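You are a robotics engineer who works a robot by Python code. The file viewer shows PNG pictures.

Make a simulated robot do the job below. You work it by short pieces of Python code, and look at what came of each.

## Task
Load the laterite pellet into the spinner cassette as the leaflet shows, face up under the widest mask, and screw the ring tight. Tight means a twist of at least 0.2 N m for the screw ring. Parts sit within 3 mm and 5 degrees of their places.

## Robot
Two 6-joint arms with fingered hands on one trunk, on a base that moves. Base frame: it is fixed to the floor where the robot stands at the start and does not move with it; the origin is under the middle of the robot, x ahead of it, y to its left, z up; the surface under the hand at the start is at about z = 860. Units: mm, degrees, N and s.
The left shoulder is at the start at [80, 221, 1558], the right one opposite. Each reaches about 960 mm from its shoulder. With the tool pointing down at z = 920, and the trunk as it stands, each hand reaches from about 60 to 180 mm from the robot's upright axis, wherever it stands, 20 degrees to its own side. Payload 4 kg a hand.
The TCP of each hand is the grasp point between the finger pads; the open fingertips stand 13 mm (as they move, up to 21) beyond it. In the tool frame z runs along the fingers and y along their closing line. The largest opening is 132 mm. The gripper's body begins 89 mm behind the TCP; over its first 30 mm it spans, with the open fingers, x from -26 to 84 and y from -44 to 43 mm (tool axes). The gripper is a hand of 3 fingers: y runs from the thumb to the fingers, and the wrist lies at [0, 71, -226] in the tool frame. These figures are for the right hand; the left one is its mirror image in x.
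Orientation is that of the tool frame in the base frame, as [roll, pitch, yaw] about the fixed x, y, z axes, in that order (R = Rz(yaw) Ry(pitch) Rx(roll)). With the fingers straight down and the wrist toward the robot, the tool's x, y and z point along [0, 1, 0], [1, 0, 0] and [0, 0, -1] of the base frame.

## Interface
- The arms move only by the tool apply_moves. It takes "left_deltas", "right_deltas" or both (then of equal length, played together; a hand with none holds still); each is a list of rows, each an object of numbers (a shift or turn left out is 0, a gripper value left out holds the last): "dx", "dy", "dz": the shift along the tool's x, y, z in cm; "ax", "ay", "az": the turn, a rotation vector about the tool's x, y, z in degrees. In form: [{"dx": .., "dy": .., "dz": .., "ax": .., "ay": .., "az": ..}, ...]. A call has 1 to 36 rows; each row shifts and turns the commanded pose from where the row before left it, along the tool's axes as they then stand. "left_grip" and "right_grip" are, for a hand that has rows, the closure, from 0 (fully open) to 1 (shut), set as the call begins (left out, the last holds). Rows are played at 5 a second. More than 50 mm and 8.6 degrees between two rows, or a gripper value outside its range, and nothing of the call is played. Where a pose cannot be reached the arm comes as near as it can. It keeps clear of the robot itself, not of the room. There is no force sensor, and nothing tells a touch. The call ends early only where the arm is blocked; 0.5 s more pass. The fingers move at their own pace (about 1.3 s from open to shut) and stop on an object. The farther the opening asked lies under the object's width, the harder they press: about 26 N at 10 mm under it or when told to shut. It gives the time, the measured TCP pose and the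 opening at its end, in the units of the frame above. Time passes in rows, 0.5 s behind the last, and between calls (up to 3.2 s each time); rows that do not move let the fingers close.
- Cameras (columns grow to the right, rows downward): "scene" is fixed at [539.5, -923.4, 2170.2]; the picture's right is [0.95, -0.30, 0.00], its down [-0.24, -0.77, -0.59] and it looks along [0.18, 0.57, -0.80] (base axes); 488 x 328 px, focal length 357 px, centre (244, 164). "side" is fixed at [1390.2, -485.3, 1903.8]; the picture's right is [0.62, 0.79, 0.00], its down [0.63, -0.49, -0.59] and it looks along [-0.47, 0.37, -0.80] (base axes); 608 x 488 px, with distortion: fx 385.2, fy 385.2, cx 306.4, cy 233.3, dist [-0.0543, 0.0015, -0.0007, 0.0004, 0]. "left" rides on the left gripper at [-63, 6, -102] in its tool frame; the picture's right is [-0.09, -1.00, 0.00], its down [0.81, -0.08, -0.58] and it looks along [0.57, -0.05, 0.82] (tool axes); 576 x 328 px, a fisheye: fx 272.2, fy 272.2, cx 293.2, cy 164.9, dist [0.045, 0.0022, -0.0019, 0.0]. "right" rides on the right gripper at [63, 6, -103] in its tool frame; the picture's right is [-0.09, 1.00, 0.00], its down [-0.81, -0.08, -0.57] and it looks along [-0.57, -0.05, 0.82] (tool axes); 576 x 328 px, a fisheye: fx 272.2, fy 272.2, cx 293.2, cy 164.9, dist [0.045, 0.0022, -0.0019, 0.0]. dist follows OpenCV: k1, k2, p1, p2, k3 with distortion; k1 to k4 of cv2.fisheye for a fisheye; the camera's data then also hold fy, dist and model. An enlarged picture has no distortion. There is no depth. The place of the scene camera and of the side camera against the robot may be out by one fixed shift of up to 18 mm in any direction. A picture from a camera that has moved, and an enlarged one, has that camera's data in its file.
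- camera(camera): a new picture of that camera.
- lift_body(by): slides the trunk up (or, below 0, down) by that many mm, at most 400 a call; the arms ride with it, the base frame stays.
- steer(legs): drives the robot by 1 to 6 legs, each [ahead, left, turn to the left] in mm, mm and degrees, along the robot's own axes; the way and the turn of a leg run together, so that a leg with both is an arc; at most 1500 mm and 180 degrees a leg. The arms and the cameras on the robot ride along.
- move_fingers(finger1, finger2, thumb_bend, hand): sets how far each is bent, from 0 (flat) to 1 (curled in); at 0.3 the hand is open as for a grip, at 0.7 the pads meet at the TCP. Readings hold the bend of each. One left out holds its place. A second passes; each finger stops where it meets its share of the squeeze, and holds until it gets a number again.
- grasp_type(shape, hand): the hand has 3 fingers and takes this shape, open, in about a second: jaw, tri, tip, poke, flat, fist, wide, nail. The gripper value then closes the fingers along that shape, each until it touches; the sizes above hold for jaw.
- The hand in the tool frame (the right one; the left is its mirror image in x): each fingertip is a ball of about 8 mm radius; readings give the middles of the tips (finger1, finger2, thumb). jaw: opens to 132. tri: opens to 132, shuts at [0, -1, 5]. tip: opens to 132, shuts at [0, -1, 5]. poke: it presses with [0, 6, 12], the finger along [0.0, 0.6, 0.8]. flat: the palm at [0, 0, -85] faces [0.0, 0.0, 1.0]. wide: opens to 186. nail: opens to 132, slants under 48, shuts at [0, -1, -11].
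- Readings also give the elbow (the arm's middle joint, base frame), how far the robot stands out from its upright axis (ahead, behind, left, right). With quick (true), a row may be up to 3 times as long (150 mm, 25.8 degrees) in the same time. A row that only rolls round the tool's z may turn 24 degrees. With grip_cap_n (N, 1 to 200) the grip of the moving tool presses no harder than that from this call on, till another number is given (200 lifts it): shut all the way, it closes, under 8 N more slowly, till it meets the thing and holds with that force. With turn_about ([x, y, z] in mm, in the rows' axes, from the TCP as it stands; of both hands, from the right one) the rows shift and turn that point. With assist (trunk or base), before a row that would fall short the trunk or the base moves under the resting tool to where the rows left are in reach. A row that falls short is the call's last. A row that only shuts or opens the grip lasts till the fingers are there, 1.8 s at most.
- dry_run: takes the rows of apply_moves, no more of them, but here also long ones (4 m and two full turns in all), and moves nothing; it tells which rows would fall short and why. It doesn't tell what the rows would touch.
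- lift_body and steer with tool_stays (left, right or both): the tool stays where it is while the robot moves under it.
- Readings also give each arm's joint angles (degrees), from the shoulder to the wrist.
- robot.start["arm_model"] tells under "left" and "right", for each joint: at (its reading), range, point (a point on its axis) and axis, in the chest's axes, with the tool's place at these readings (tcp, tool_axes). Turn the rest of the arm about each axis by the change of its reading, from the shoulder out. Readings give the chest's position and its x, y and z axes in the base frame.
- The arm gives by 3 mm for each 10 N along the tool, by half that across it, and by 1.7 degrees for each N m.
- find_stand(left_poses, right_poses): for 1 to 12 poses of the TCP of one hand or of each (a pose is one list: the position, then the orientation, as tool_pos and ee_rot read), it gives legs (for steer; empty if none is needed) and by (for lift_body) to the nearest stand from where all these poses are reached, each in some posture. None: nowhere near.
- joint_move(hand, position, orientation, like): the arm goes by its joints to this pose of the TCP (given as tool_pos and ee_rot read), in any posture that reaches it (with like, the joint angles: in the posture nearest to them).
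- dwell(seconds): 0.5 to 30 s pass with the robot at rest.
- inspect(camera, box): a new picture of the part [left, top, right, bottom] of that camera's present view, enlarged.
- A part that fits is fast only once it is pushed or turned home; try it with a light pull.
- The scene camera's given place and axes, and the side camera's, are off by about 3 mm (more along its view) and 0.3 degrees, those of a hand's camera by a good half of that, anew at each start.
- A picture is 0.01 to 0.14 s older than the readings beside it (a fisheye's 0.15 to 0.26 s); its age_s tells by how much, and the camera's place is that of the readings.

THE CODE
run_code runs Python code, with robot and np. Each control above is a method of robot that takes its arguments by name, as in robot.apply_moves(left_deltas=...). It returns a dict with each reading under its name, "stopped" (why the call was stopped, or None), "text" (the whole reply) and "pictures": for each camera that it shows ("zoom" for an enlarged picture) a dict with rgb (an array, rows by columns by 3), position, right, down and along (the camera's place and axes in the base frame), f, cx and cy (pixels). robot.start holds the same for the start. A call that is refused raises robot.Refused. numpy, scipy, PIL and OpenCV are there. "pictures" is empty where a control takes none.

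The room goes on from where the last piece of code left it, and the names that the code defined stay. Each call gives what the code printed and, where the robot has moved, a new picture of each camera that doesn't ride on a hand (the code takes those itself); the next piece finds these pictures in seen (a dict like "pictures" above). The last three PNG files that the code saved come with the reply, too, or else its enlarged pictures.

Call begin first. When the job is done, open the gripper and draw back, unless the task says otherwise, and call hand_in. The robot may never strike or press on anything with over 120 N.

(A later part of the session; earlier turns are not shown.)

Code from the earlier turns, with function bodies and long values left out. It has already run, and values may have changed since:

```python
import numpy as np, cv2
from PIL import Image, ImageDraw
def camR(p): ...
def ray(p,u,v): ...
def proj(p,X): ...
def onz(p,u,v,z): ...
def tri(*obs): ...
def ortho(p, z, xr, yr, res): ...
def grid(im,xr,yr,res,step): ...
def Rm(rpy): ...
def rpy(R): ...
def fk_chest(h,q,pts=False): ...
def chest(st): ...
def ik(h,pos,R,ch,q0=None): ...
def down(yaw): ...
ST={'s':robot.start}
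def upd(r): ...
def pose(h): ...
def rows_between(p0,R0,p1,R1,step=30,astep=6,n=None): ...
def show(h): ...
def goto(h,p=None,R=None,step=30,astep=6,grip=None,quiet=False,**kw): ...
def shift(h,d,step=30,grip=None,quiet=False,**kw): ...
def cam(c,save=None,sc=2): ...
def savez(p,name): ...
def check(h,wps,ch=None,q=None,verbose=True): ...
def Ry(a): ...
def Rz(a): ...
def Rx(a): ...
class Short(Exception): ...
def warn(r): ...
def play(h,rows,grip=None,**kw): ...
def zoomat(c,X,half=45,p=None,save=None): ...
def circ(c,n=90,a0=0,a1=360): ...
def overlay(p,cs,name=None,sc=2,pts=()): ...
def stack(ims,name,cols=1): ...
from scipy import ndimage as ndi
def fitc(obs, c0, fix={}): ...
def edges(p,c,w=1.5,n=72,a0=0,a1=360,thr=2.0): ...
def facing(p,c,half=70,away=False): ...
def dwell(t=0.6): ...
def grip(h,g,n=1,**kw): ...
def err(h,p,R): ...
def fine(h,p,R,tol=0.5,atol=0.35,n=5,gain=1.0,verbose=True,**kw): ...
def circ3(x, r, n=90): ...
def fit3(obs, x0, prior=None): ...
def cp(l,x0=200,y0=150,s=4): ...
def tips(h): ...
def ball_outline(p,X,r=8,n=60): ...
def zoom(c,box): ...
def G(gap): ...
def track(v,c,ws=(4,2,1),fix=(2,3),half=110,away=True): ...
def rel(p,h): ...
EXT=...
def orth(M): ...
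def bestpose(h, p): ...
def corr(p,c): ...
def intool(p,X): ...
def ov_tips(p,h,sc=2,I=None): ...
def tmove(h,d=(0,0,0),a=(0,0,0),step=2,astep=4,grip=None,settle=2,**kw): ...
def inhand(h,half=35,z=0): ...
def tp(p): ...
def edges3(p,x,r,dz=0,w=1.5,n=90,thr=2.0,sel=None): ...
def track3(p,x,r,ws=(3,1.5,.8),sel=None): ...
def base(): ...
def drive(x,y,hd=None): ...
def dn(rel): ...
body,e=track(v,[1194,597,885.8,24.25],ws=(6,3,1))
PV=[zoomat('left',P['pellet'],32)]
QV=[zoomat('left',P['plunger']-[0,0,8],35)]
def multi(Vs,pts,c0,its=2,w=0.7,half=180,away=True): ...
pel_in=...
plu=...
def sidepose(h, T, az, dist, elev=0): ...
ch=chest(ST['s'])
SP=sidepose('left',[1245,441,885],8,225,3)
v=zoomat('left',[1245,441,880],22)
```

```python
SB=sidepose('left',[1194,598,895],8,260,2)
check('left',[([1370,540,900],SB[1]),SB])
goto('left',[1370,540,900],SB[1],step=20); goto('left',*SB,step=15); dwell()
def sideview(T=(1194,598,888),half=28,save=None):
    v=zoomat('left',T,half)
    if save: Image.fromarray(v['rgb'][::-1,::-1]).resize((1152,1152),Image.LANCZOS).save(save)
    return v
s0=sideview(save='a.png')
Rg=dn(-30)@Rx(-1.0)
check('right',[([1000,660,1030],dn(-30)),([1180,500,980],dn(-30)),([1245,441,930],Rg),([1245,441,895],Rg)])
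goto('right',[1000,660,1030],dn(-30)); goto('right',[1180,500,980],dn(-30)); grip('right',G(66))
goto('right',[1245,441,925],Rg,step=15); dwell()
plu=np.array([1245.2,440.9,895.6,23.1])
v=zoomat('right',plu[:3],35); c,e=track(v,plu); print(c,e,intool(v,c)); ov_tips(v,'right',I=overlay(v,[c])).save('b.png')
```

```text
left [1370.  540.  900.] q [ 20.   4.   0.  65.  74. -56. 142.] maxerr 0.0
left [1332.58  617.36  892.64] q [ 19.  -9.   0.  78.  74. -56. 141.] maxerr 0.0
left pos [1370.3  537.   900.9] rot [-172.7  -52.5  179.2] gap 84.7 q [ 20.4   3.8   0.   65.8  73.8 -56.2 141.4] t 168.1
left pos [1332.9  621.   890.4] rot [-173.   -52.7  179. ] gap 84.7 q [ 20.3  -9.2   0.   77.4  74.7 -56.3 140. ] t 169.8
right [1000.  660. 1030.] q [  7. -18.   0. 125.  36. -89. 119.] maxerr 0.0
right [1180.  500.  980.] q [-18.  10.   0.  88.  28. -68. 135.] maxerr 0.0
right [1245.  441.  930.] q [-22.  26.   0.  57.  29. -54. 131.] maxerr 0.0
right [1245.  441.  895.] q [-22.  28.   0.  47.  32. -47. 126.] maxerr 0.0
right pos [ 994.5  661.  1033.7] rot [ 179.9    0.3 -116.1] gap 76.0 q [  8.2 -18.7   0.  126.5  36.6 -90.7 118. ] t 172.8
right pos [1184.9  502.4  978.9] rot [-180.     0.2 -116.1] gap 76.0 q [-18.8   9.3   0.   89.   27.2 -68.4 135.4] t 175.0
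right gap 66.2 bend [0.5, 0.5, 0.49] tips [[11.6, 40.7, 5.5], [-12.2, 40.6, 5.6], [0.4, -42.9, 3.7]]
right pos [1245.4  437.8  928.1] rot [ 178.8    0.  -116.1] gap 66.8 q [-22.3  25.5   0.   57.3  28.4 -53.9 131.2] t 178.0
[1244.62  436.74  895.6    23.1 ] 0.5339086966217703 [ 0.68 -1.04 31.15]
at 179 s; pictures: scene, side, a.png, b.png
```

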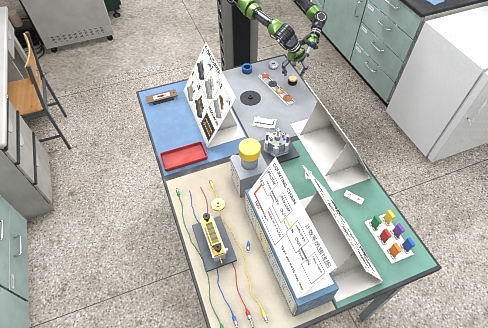

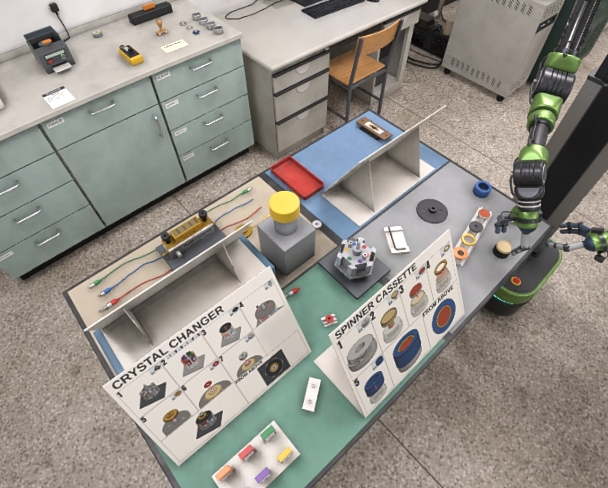

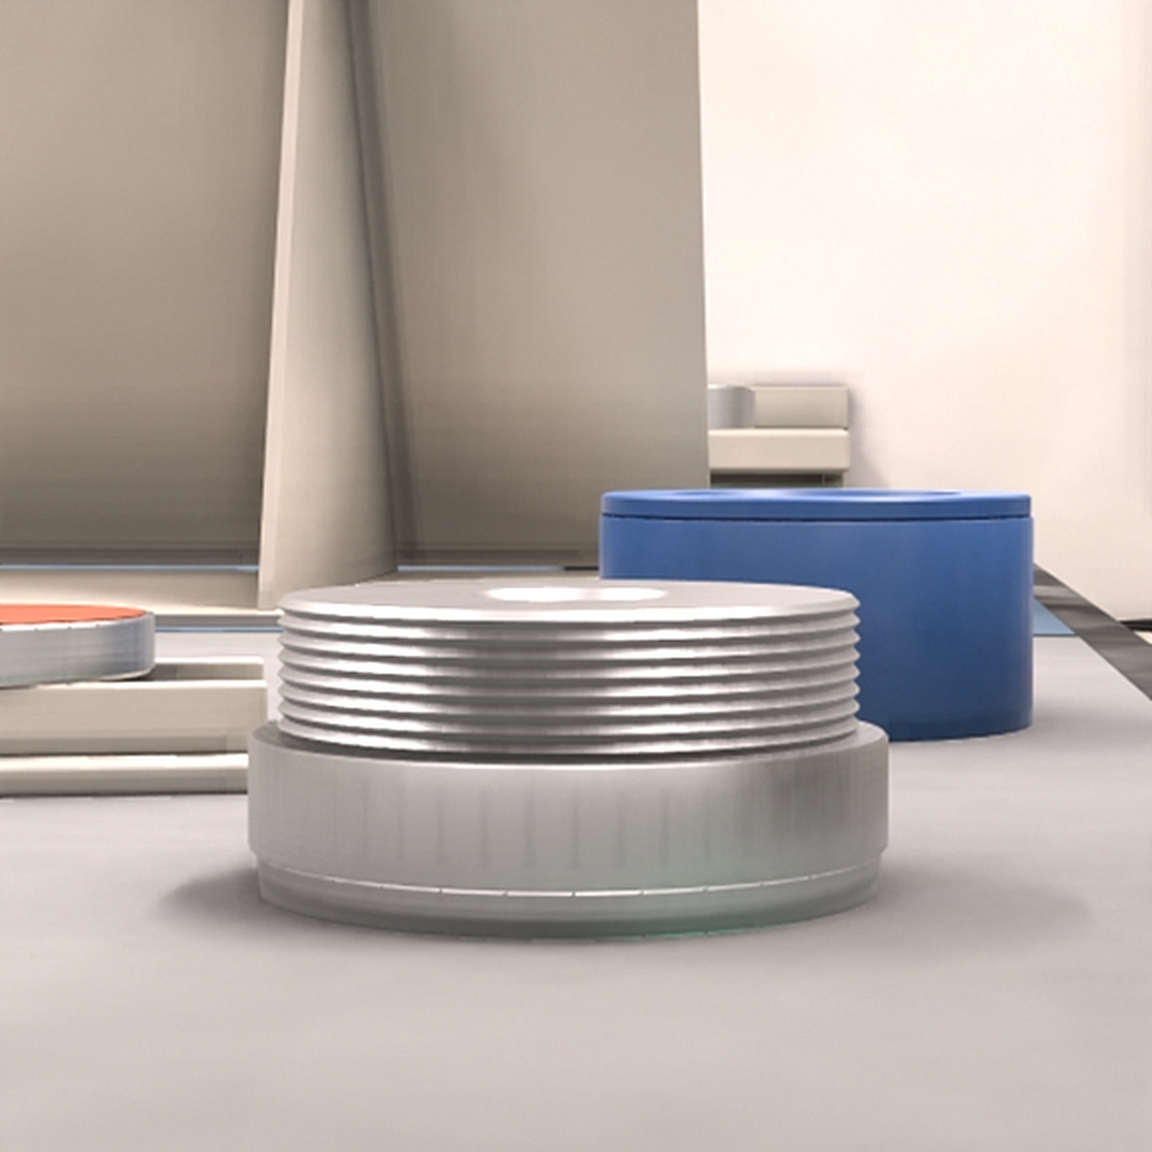

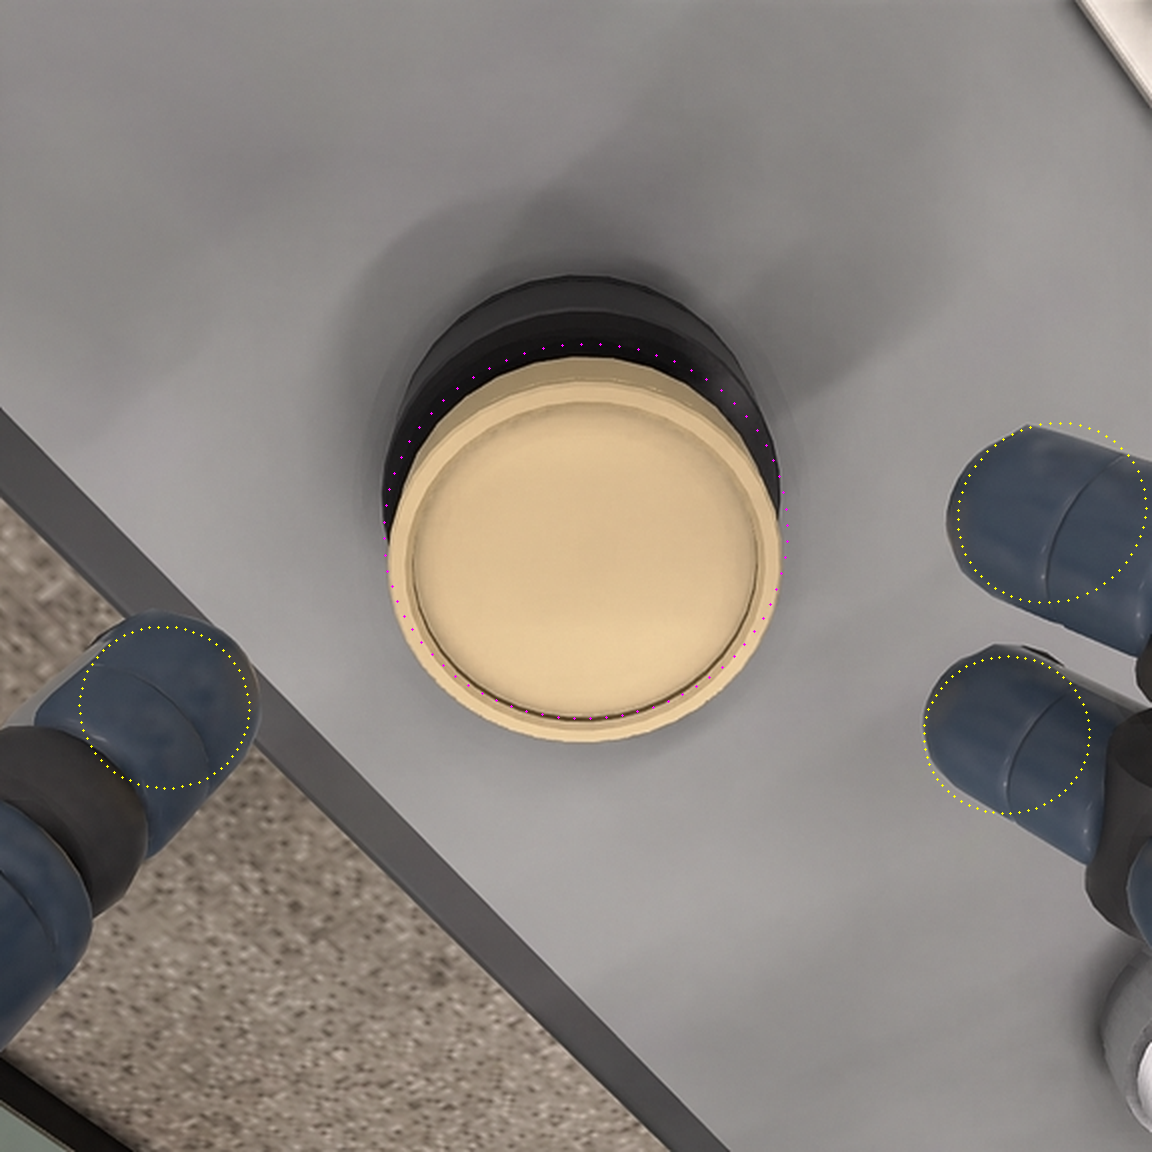

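```python
def seg(v,kind):
    im=v['rgb'].astype(float); r,g,b=im[...,0],im[...,1],im[...,2]; s=r+g+b+1
    if kind=='beige': return ((r-b)/s>0.07)&((r-g)/s<0.1)&(r>90)
    if kind=='red': return ((r-g)/s>0.14)&(r>70)
    if kind=='yellow': return ((g-b)/s>0.13)&(r>60)
    if kind=='blue': return ((b-r)/s>0.19)&(b>60)
def contour(v,kind,c):
    m=ndi.binary_fill_holes(ndi.binary_opening(seg(v,kind),iterations=1)); lab,n=ndi.label(m)
    u,w=proj(v,c[:3])[0]; k=lab[int(np.clip(w,0,m.shape[0]-1)),int(np.clip(u,0,m.shape[1]-1))]
    if k==0: k=1+np.argmax(ndi.sum(m,lab,range(1,n+1)))
    cs,_=cv2.findContours((lab==k).astype(np.uint8),cv2.RETR_EXTERNAL,cv2.CHAIN_APPROX_NONE)
    return max(cs,key=len)[:,0,:].astype(float)
def segfit(v,kind,c,half=95,fix=(2,3),refine=0.6):
    c=np.array(c,float); pts=contour(v,kind,c)[::4]
    for it in range(3):
        Pz=np.array([onz(v,u,w,c[2]) for u,w in pts]); a=np.degrees(np.arctan2(Pz[:,1]-c[1],Pz[:,0]-c[0]))
        a0=np.degrees(np.arctan2(c[1]-v['position'][1],c[0]-v['position'][0]))
        k=np.abs((a-a0+180)%360-180)<half
        c,e=fitc([(v,pts[k])],c,{j:c[j] for j in fix})
    if refine: c,e=fitc([(v,edges(v,c,refine,**facing(v,c,half,True)))],c,{j:c[j] for j in fix})
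    return c,e
c,e=segfit(v,'beige',plu); print(c,e,intool(v,c)); c2,e=segfit(v,'beige',plu,fix=(3,)); print(c2,e,intool(v,c2))
d=intool(v,c)
tmove('right',[d[0],d[1],d[2]-8],step=5); dwell()
v=zoomat('right',plu[:3],35); c,e=segfit(v,'beige',plu); print(c,e,intool(v,c)); c2,e=segfit(v,'beige',plu,fix=(3,)); print(c2,e,intool(v,c2))
ov_tips(v,'right',I=overlay(v,[c])).save('b.png')
```

```text
[1246.47  439.53  895.6    23.1 ] 0.2162189842098182 [-2.65 -1.47 31.14]
[1247.27  441.01  893.25   23.1 ] 0.07155980467223186 [-4.33 -1.58 33.49]
[1246.92  438.65  895.6    23.1 ] 0.22227597623475998 [2.15 0.81 6.18]
[1247.95  440.79  892.71   23.1 ] 0.09310149031790144 [-0.22  0.77  9.07]
at 181 s; pictures: scene, side, b.png
```

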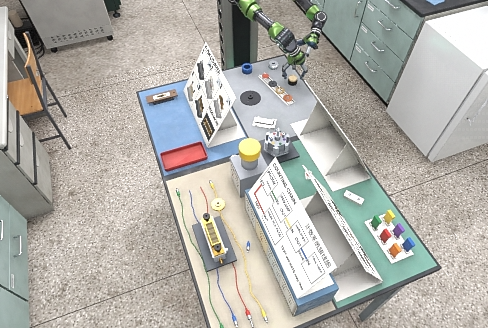

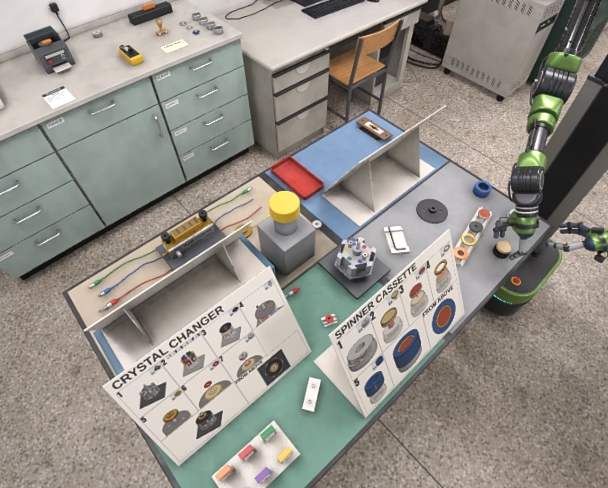

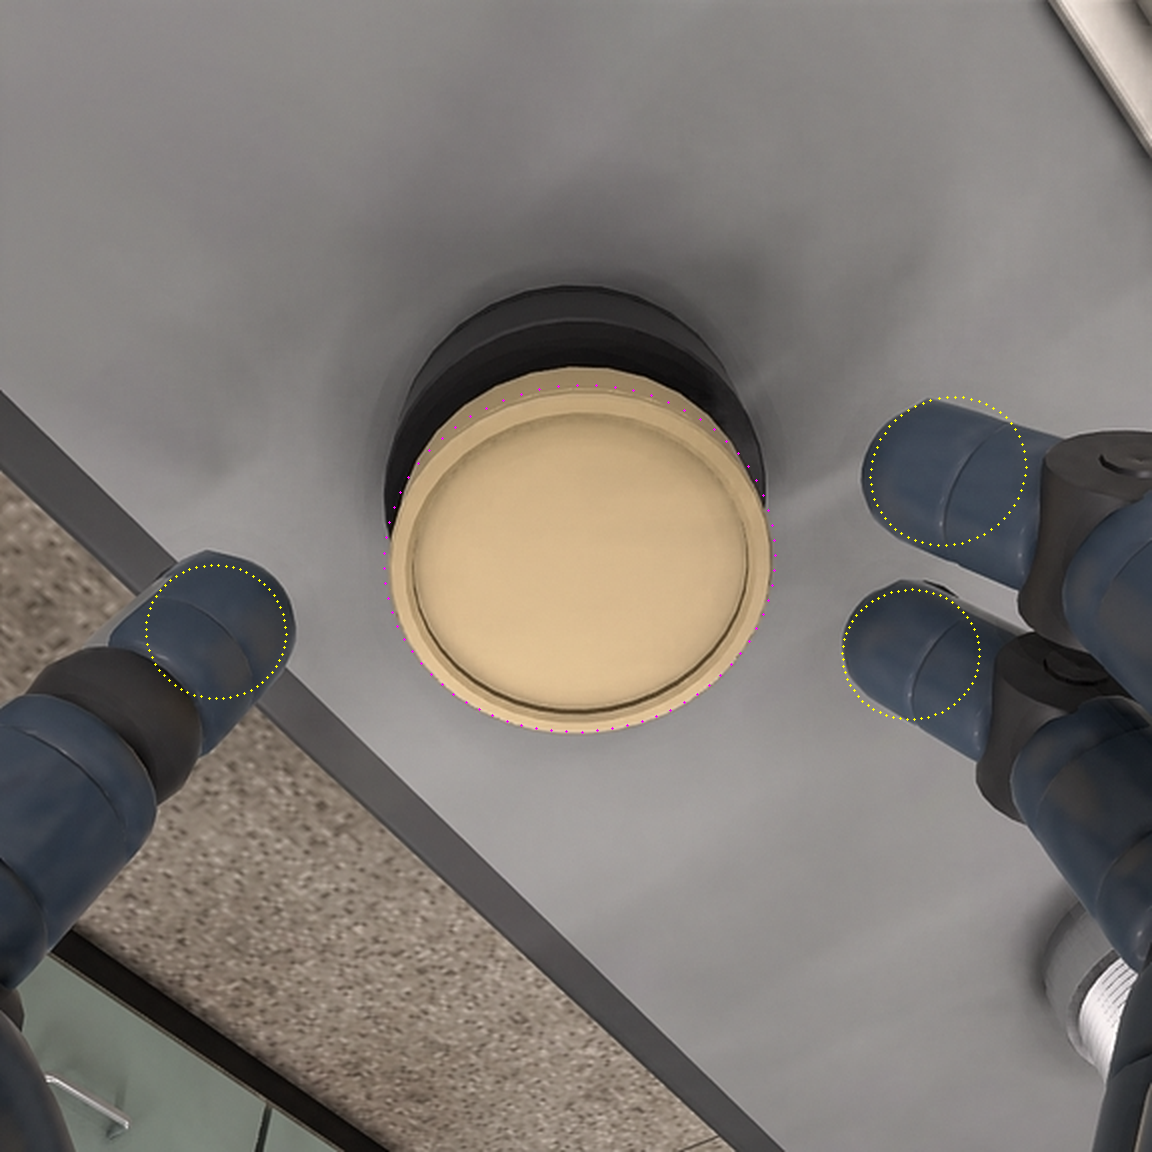

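```python
tmove('right',[1.0,0.3,7],step=3); dwell(); show('right')
v=zoomat('right',plu[:3],35); c,e=segfit(v,'beige',plu); print(c,e,intool(v,c)); c2,e=segfit(v,'beige',plu,fix=(3,)); print(c2,e,intool(v,c2))
ov_tips(v,'right',I=overlay(v,[c])).save('b.png')
s=sideview([1245,441,890],45,'a.png')
```

```text
right pos [1248.5  440.9  896.5] rot [ 178.9    0.  -116.1] gap 66.8 q [-22.8  27.2   0.   49.1  30.9 -47.9 127.6] t 182.4
[1247.07  438.6   895.6    23.1 ] 0.2529184681460644 [ 2.05  0.8  -0.01]
[1248.    440.33  893.34   23.1 ] 0.09252615127999628 [0.09 0.68 2.25]
at 182 s; pictures: scene, side, b.png, a.png
```

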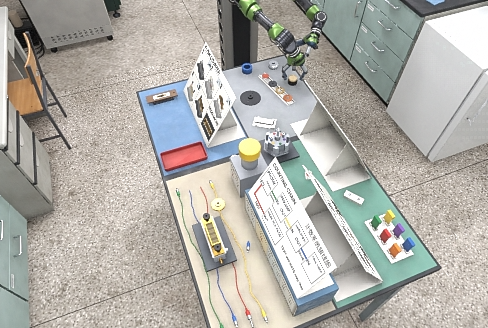

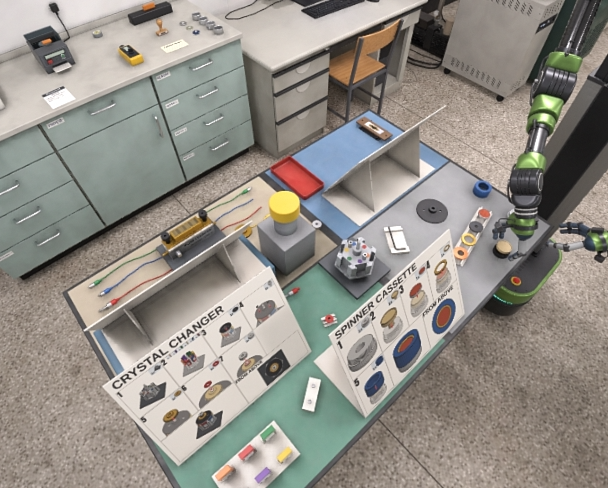

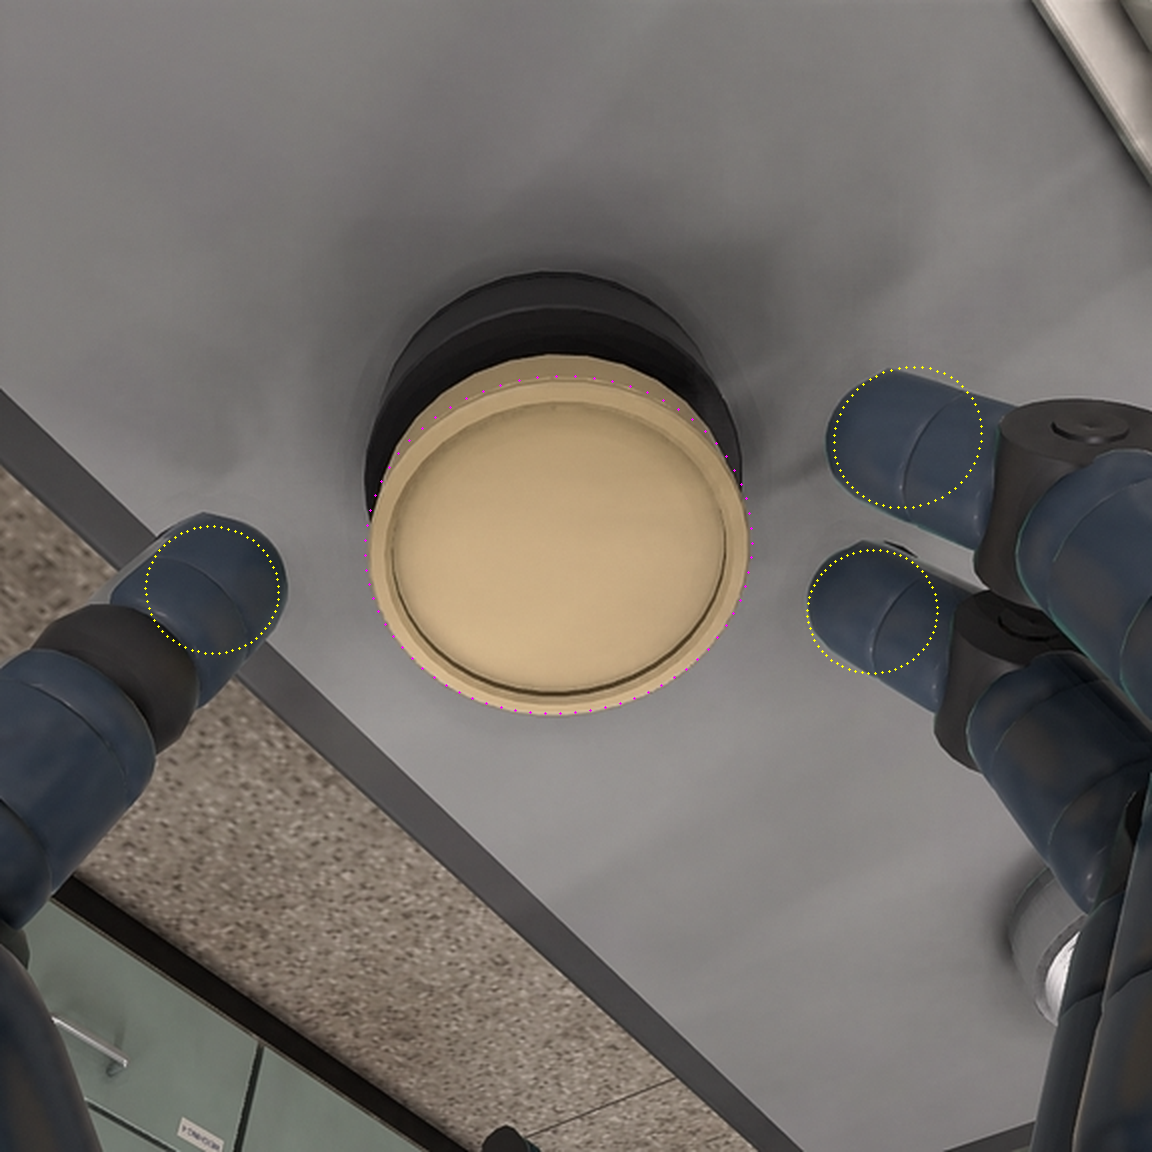

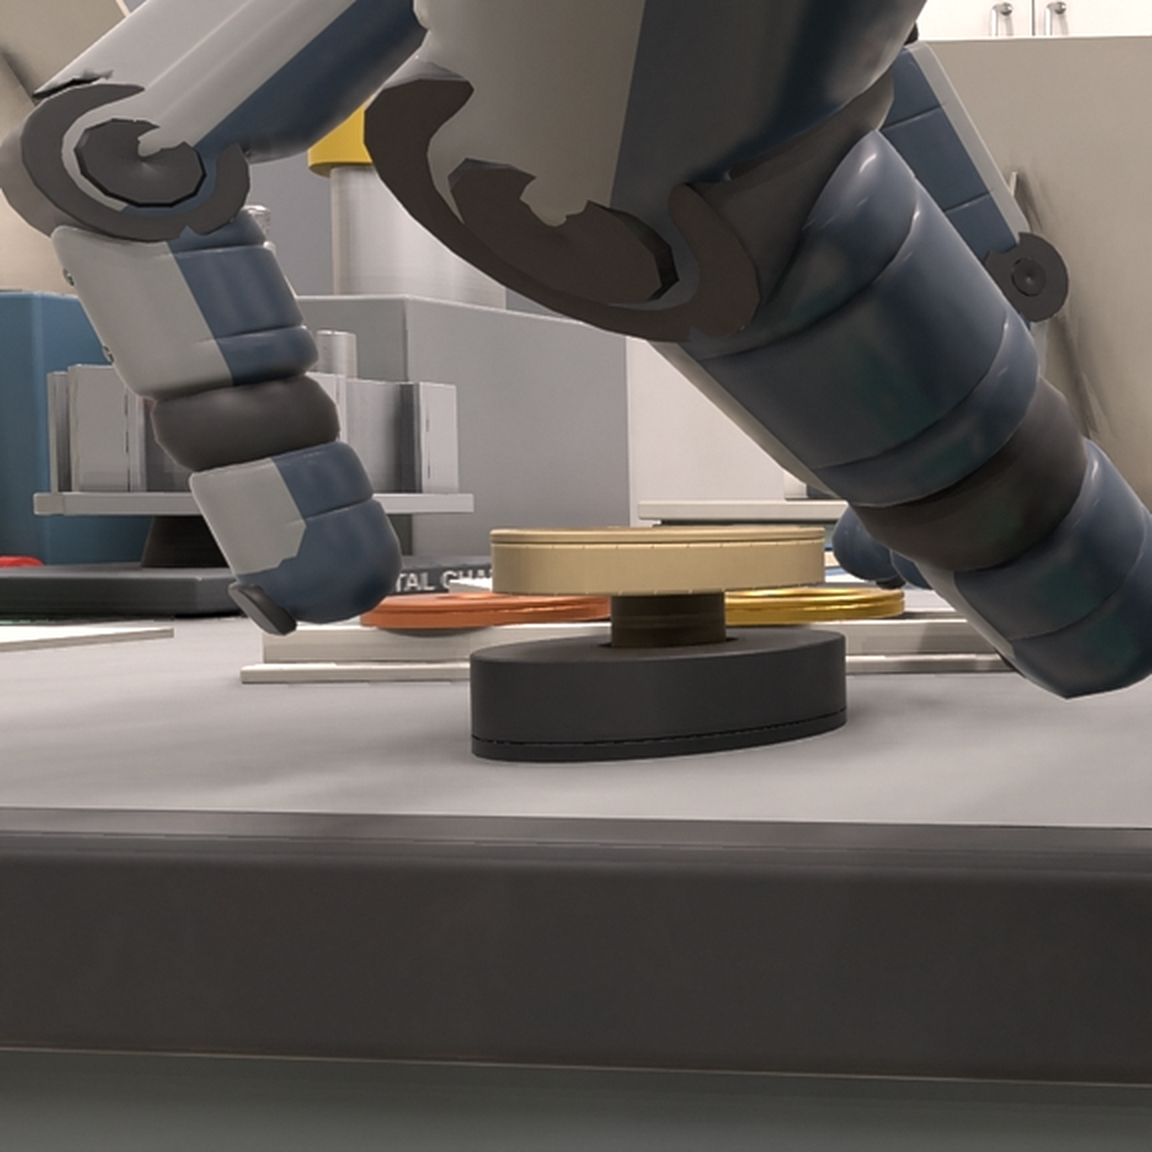

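```python
tmove('right',[1.2,0.2,0.8],step=2)
grip('right',G(36),grip_cap_n=8); dwell()
v=zoomat('right',plu[:3],35); c,e=segfit(v,'beige',plu); print(c,e,intool(v,c))
s1=sideview([1245,441,890],45)
shift('right',[0,0,8],step=2); dwell()
s2=sideview([1245,441,890],45)
v2=inhand('right')
stack([v['rgb'],v2['rgb'],s1['rgb'][::-1,::-1],s2['rgb'][::-1,::-1]],'a.png',2)
```

```text
right gap 40.8 bend [0.58, 0.58, 0.58] tips [[12.0, 27.9, 5.2], [-12.3, 28.5, 4.6], [0.3, -28.1, 2.9]]
[1245.82  438.17  895.6    23.1 ] 0.19068385234352014 [ 0.26  0.9  -0.63]
right pos [1247.4  438.1  902.5] rot [ 178.9    0.  -116.2] gap 40.1 q [-22.6  26.9   0.   50.8  30.4 -49.2 128.3] t 186.2
at 187 s; pictures: scene, side, a.png
```

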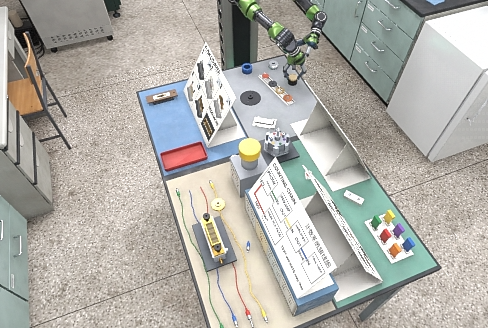

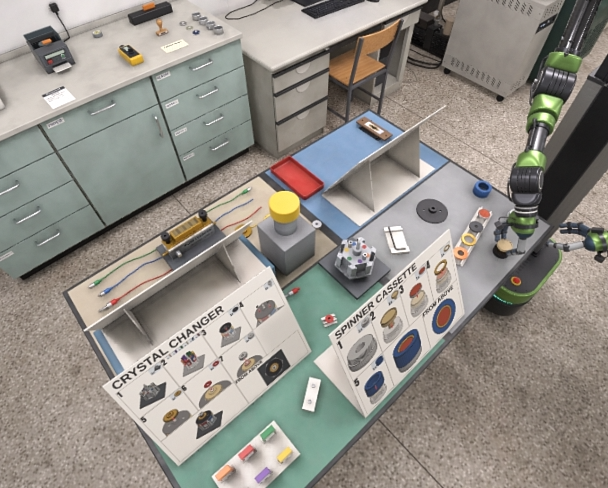

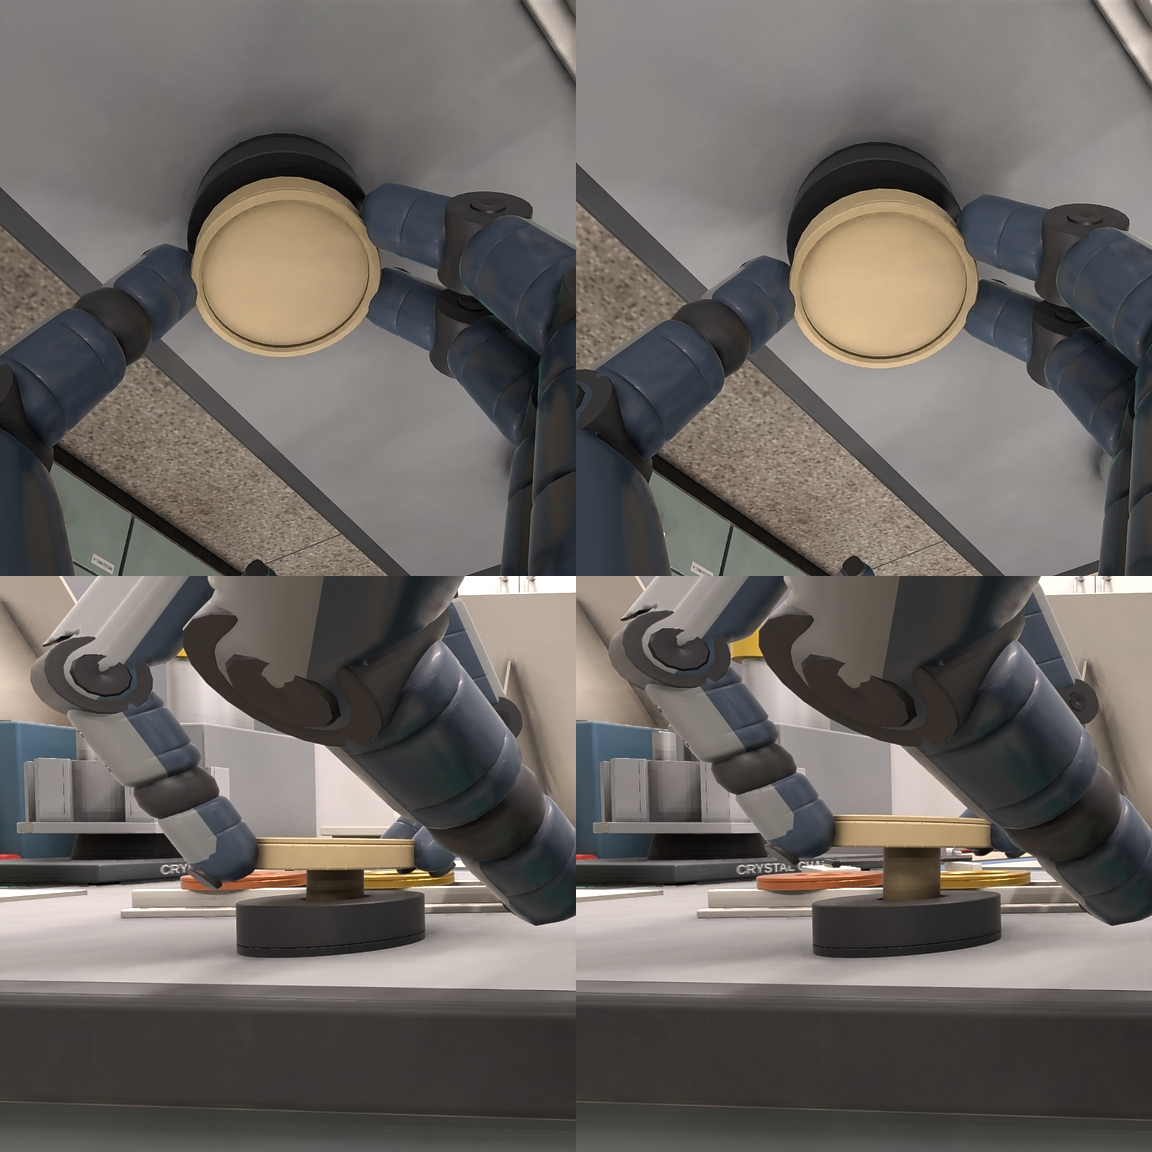

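```python
shift('right',[0,0,35],step=5)
goto('right',[1194.4,598.3,935],Rg,step=15)
goto('right',[1194.4,598.3,923],Rg,step=4); dwell()
s=sideview((1194,598,896),30,'a.png')
v=zoomat('right',[1194,598,905],40); savez(v,'b.png')
```

```text
right pos [1246.   437.   936.9] rot [ 178.9    0.  -116.1] gap 40.0 q [-22.5  24.9   0.   60.   27.7 -55.5 132.5] t 188.7
right pos [1193.8  598.8  936.1] rot [ 178.9   -0.1 -116.2] gap 39.9 q [-26.5  -2.7   0.   96.   23.3 -61.4 141. ] t 191.5
right pos [1196.5  599.1  922.9] rot [ 179.3    0.2 -116. ] gap 40.0 q [-26.5  -2.7   0.   93.6  24.3 -59.  139.8] t 192.8
at 193 s; pictures: scene, side, a.png, b.png
```

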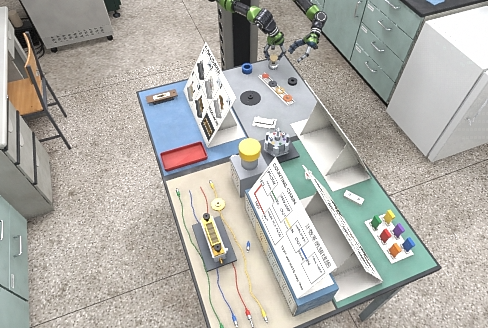

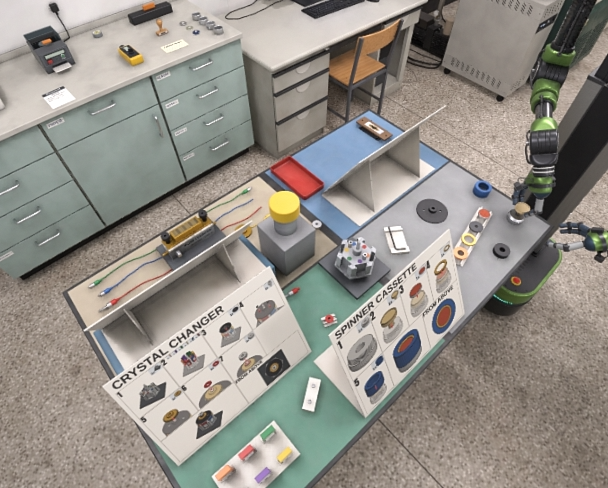

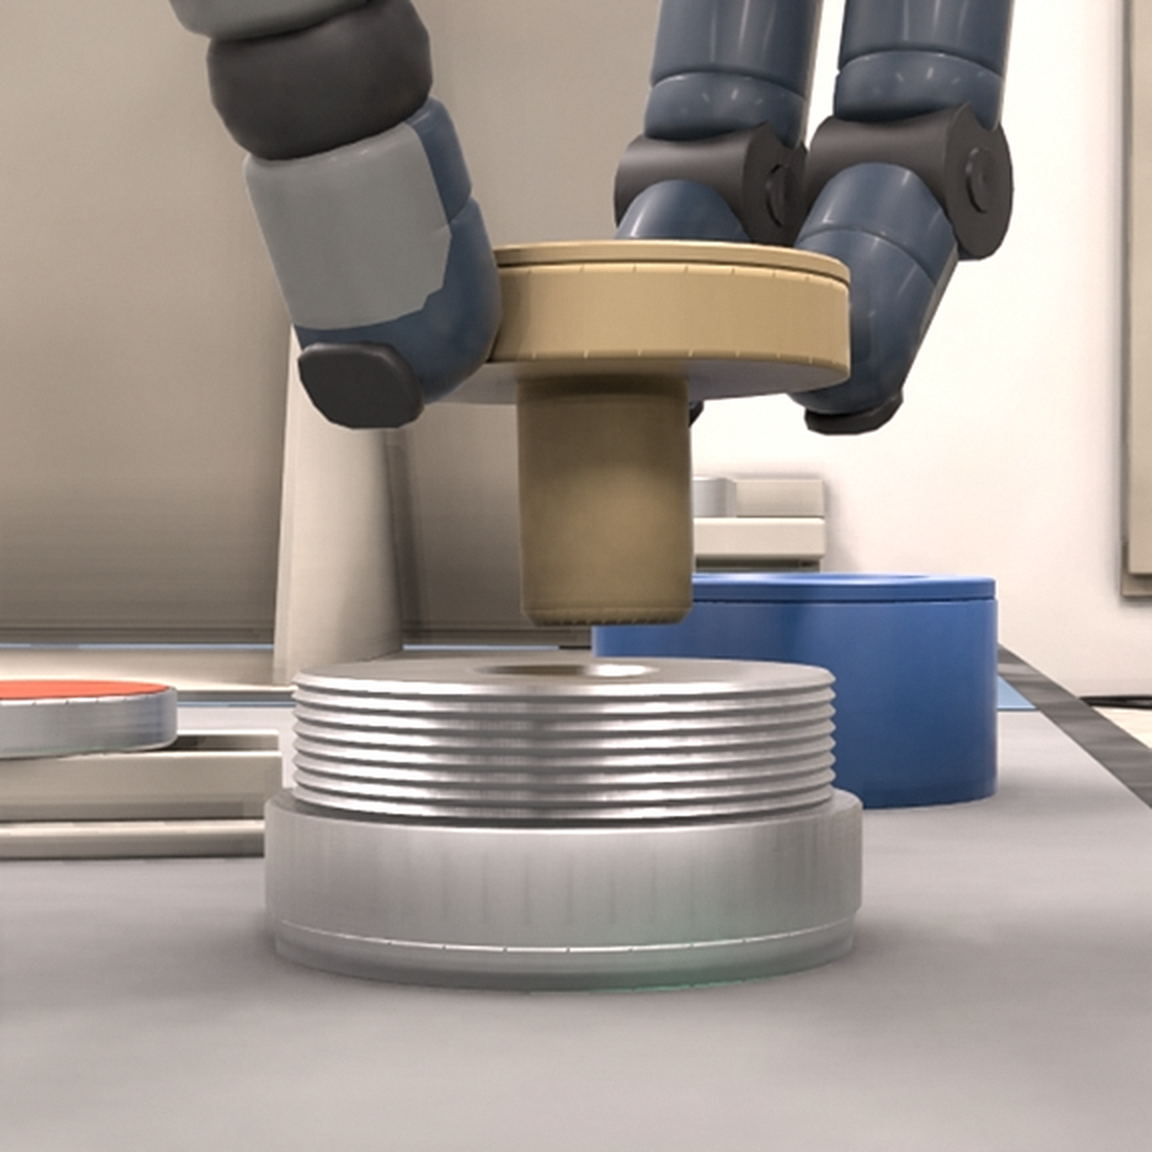

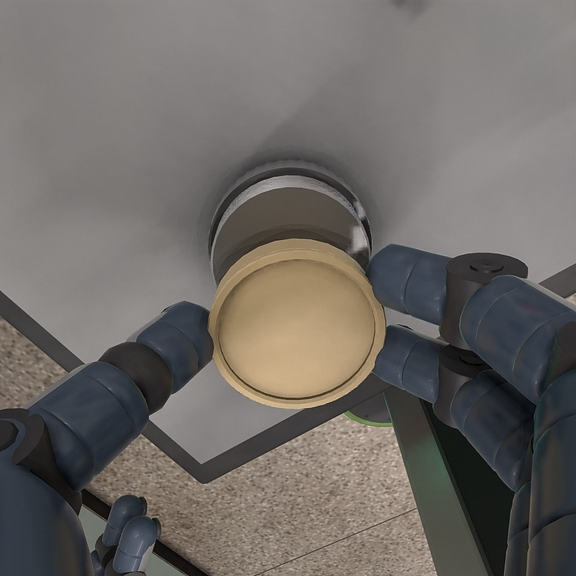

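```python
def body_near(v,c,z=885.8,r=24.25,ws=(2,1,.6),half=75):
    c=np.array([c[0],c[1],z,r],float)
    for w in ws: c,e=fitc([(v,edges(v,c,w,**facing(v,c,half,False)))],c,{2:z,3:r})
    return c,e
c0,e=fitc([(v,[(293,188),(250,198),(335,198),(222,228),(362,228)])],body,{2:885.8,3:24.25}); print(c0,e)
cb,e=body_near(v,c0,ws=(.6,.6)); print('body',cb,e)
cpl,e=segfit(v,'beige',[1196,600,923,23.1],refine=0,half=60); print('plunger z fixed',cpl,e)
pts=[(209,325),(222,370),(250,396),(298,408),(345,396),(372,370),(385,325),(297,250)]
print(fitc([(v,pts)],cpl,{3:22.9}), v['tool'][0])
rt=v['right']; print('cam right',rt,'lateral offset',(cpl-cb)[:3]@rt, 'side right',-s['right'])
overlay(v,[cb,cpl],'b.png')
```

```text
[1194.09  596.45  885.8    24.25] 0.21447858428061609
body [1194.44  596.28  885.8    24.25] 0.08547533632966874
plunger z fixed [1196.11  599.54  923.     23.1 ] 0.12528602465192903
(array([1195.76,  600.53,  922.  ,   22.9 ]), 0.44199255770816975) [1196.6   599.38  921.98]
cam right [-0.85  0.52  0.01] lateral offset 0.7338315613043332 side right [-0.13  0.99 -0.  ]
at 193 s; pictures: b.png
```

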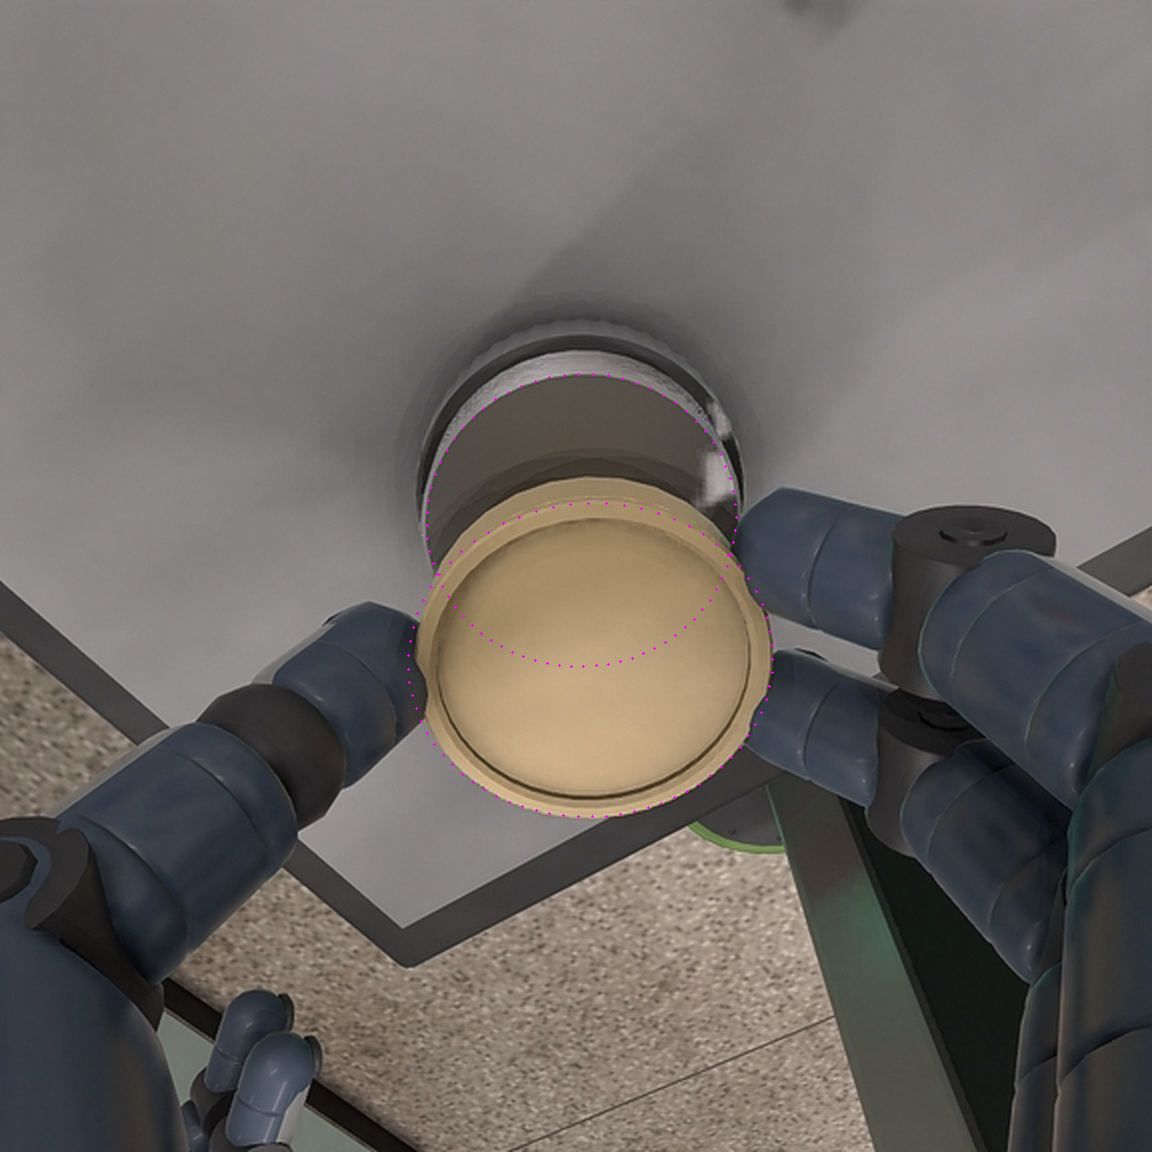

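```python
def wmove(h,d,step=2,**kw):
    p0,R0=pose(h); return tmove(h,R0.T@np.array(d,float),step=step,**kw)
wmove('right',[-1.4,-4.0,-2.5]); dwell()
s=sideview((1194,598,896),30,'a.png')
zs=zoom('side',[495,190,545,235]); savez(zs,'b.png')
```

```text
at 195 s; pictures: scene, side, a.png, b.png
```

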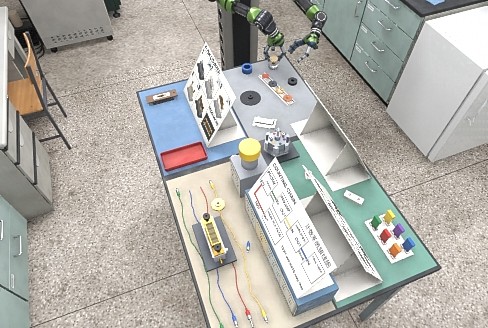

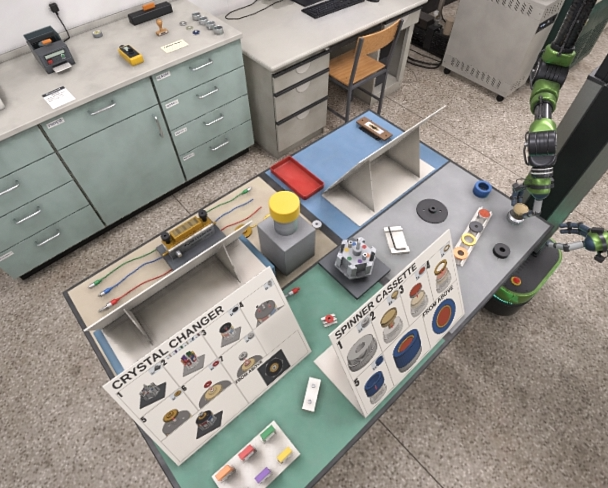

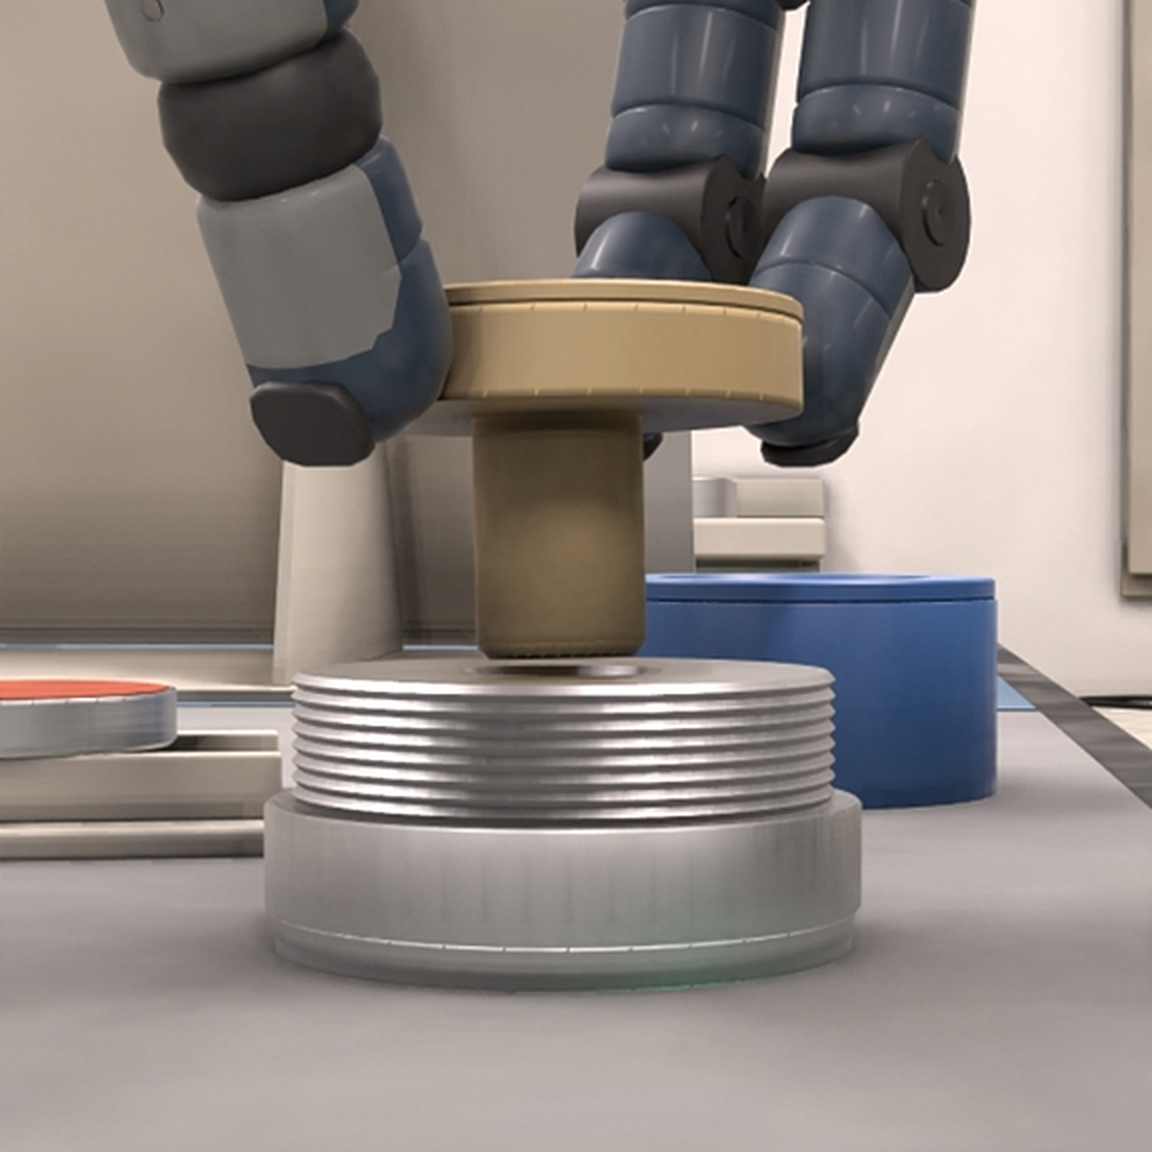

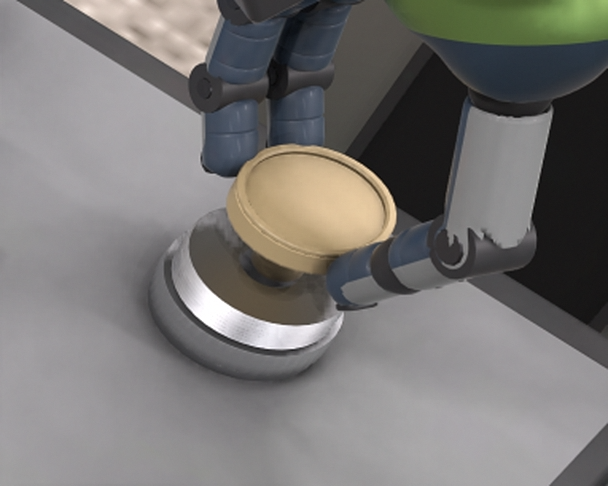

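```python
wmove('right',[0,0.2,-8],step=1); dwell(); show('right')
s1=sideview((1194,598,892),30)
stack([s1['rgb'][::-1,::-1]],'a.png')
```

```text
right pos [1194.3  594.5  911.9] rot [ 179.3    0.2 -116. ] gap 40.0 q [-25.9  -2.1   0.   91.3  25.1 -57.6 138.3] t 198.0
at 198 s; pictures: scene, side, a.png
```

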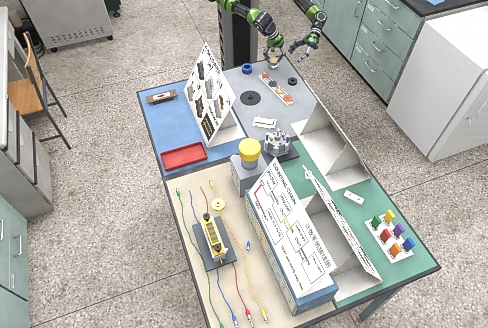

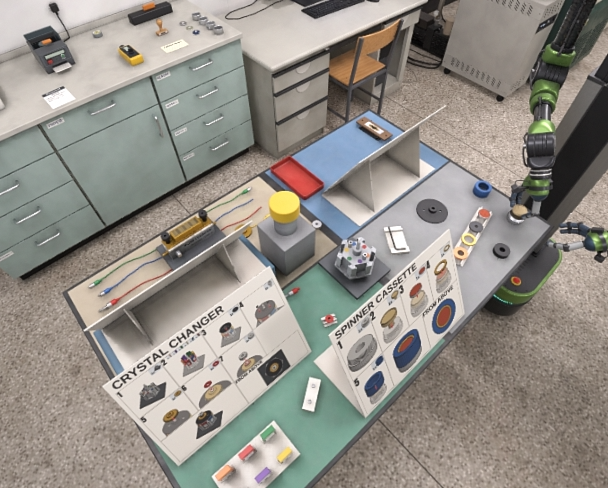

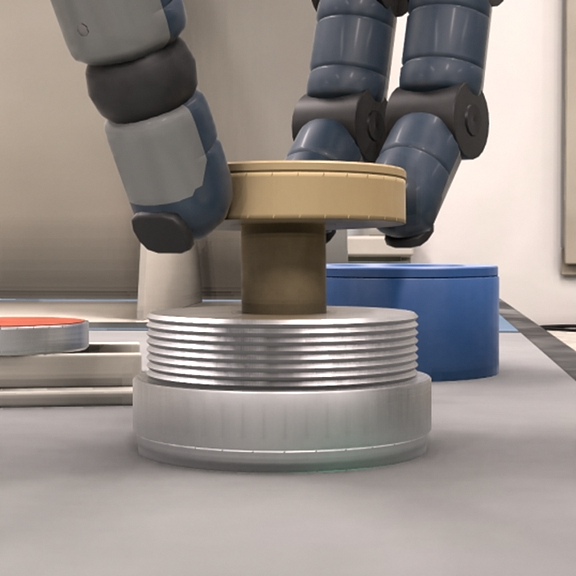

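```python
wmove('right',[0,0,-16],step=1.5); dwell(); show('right')
s1=sideview((1194,598,888),28,'a.png')
```

```text
right pos [1193.6  594.8  896.8] rot [ 179.3    0.2 -116. ] gap 40.0 q [-25.9  -1.6   0.   88.2  25.7 -55.3 137.1] t 201.3
at 201 s; pictures: scene, side, a.png
```

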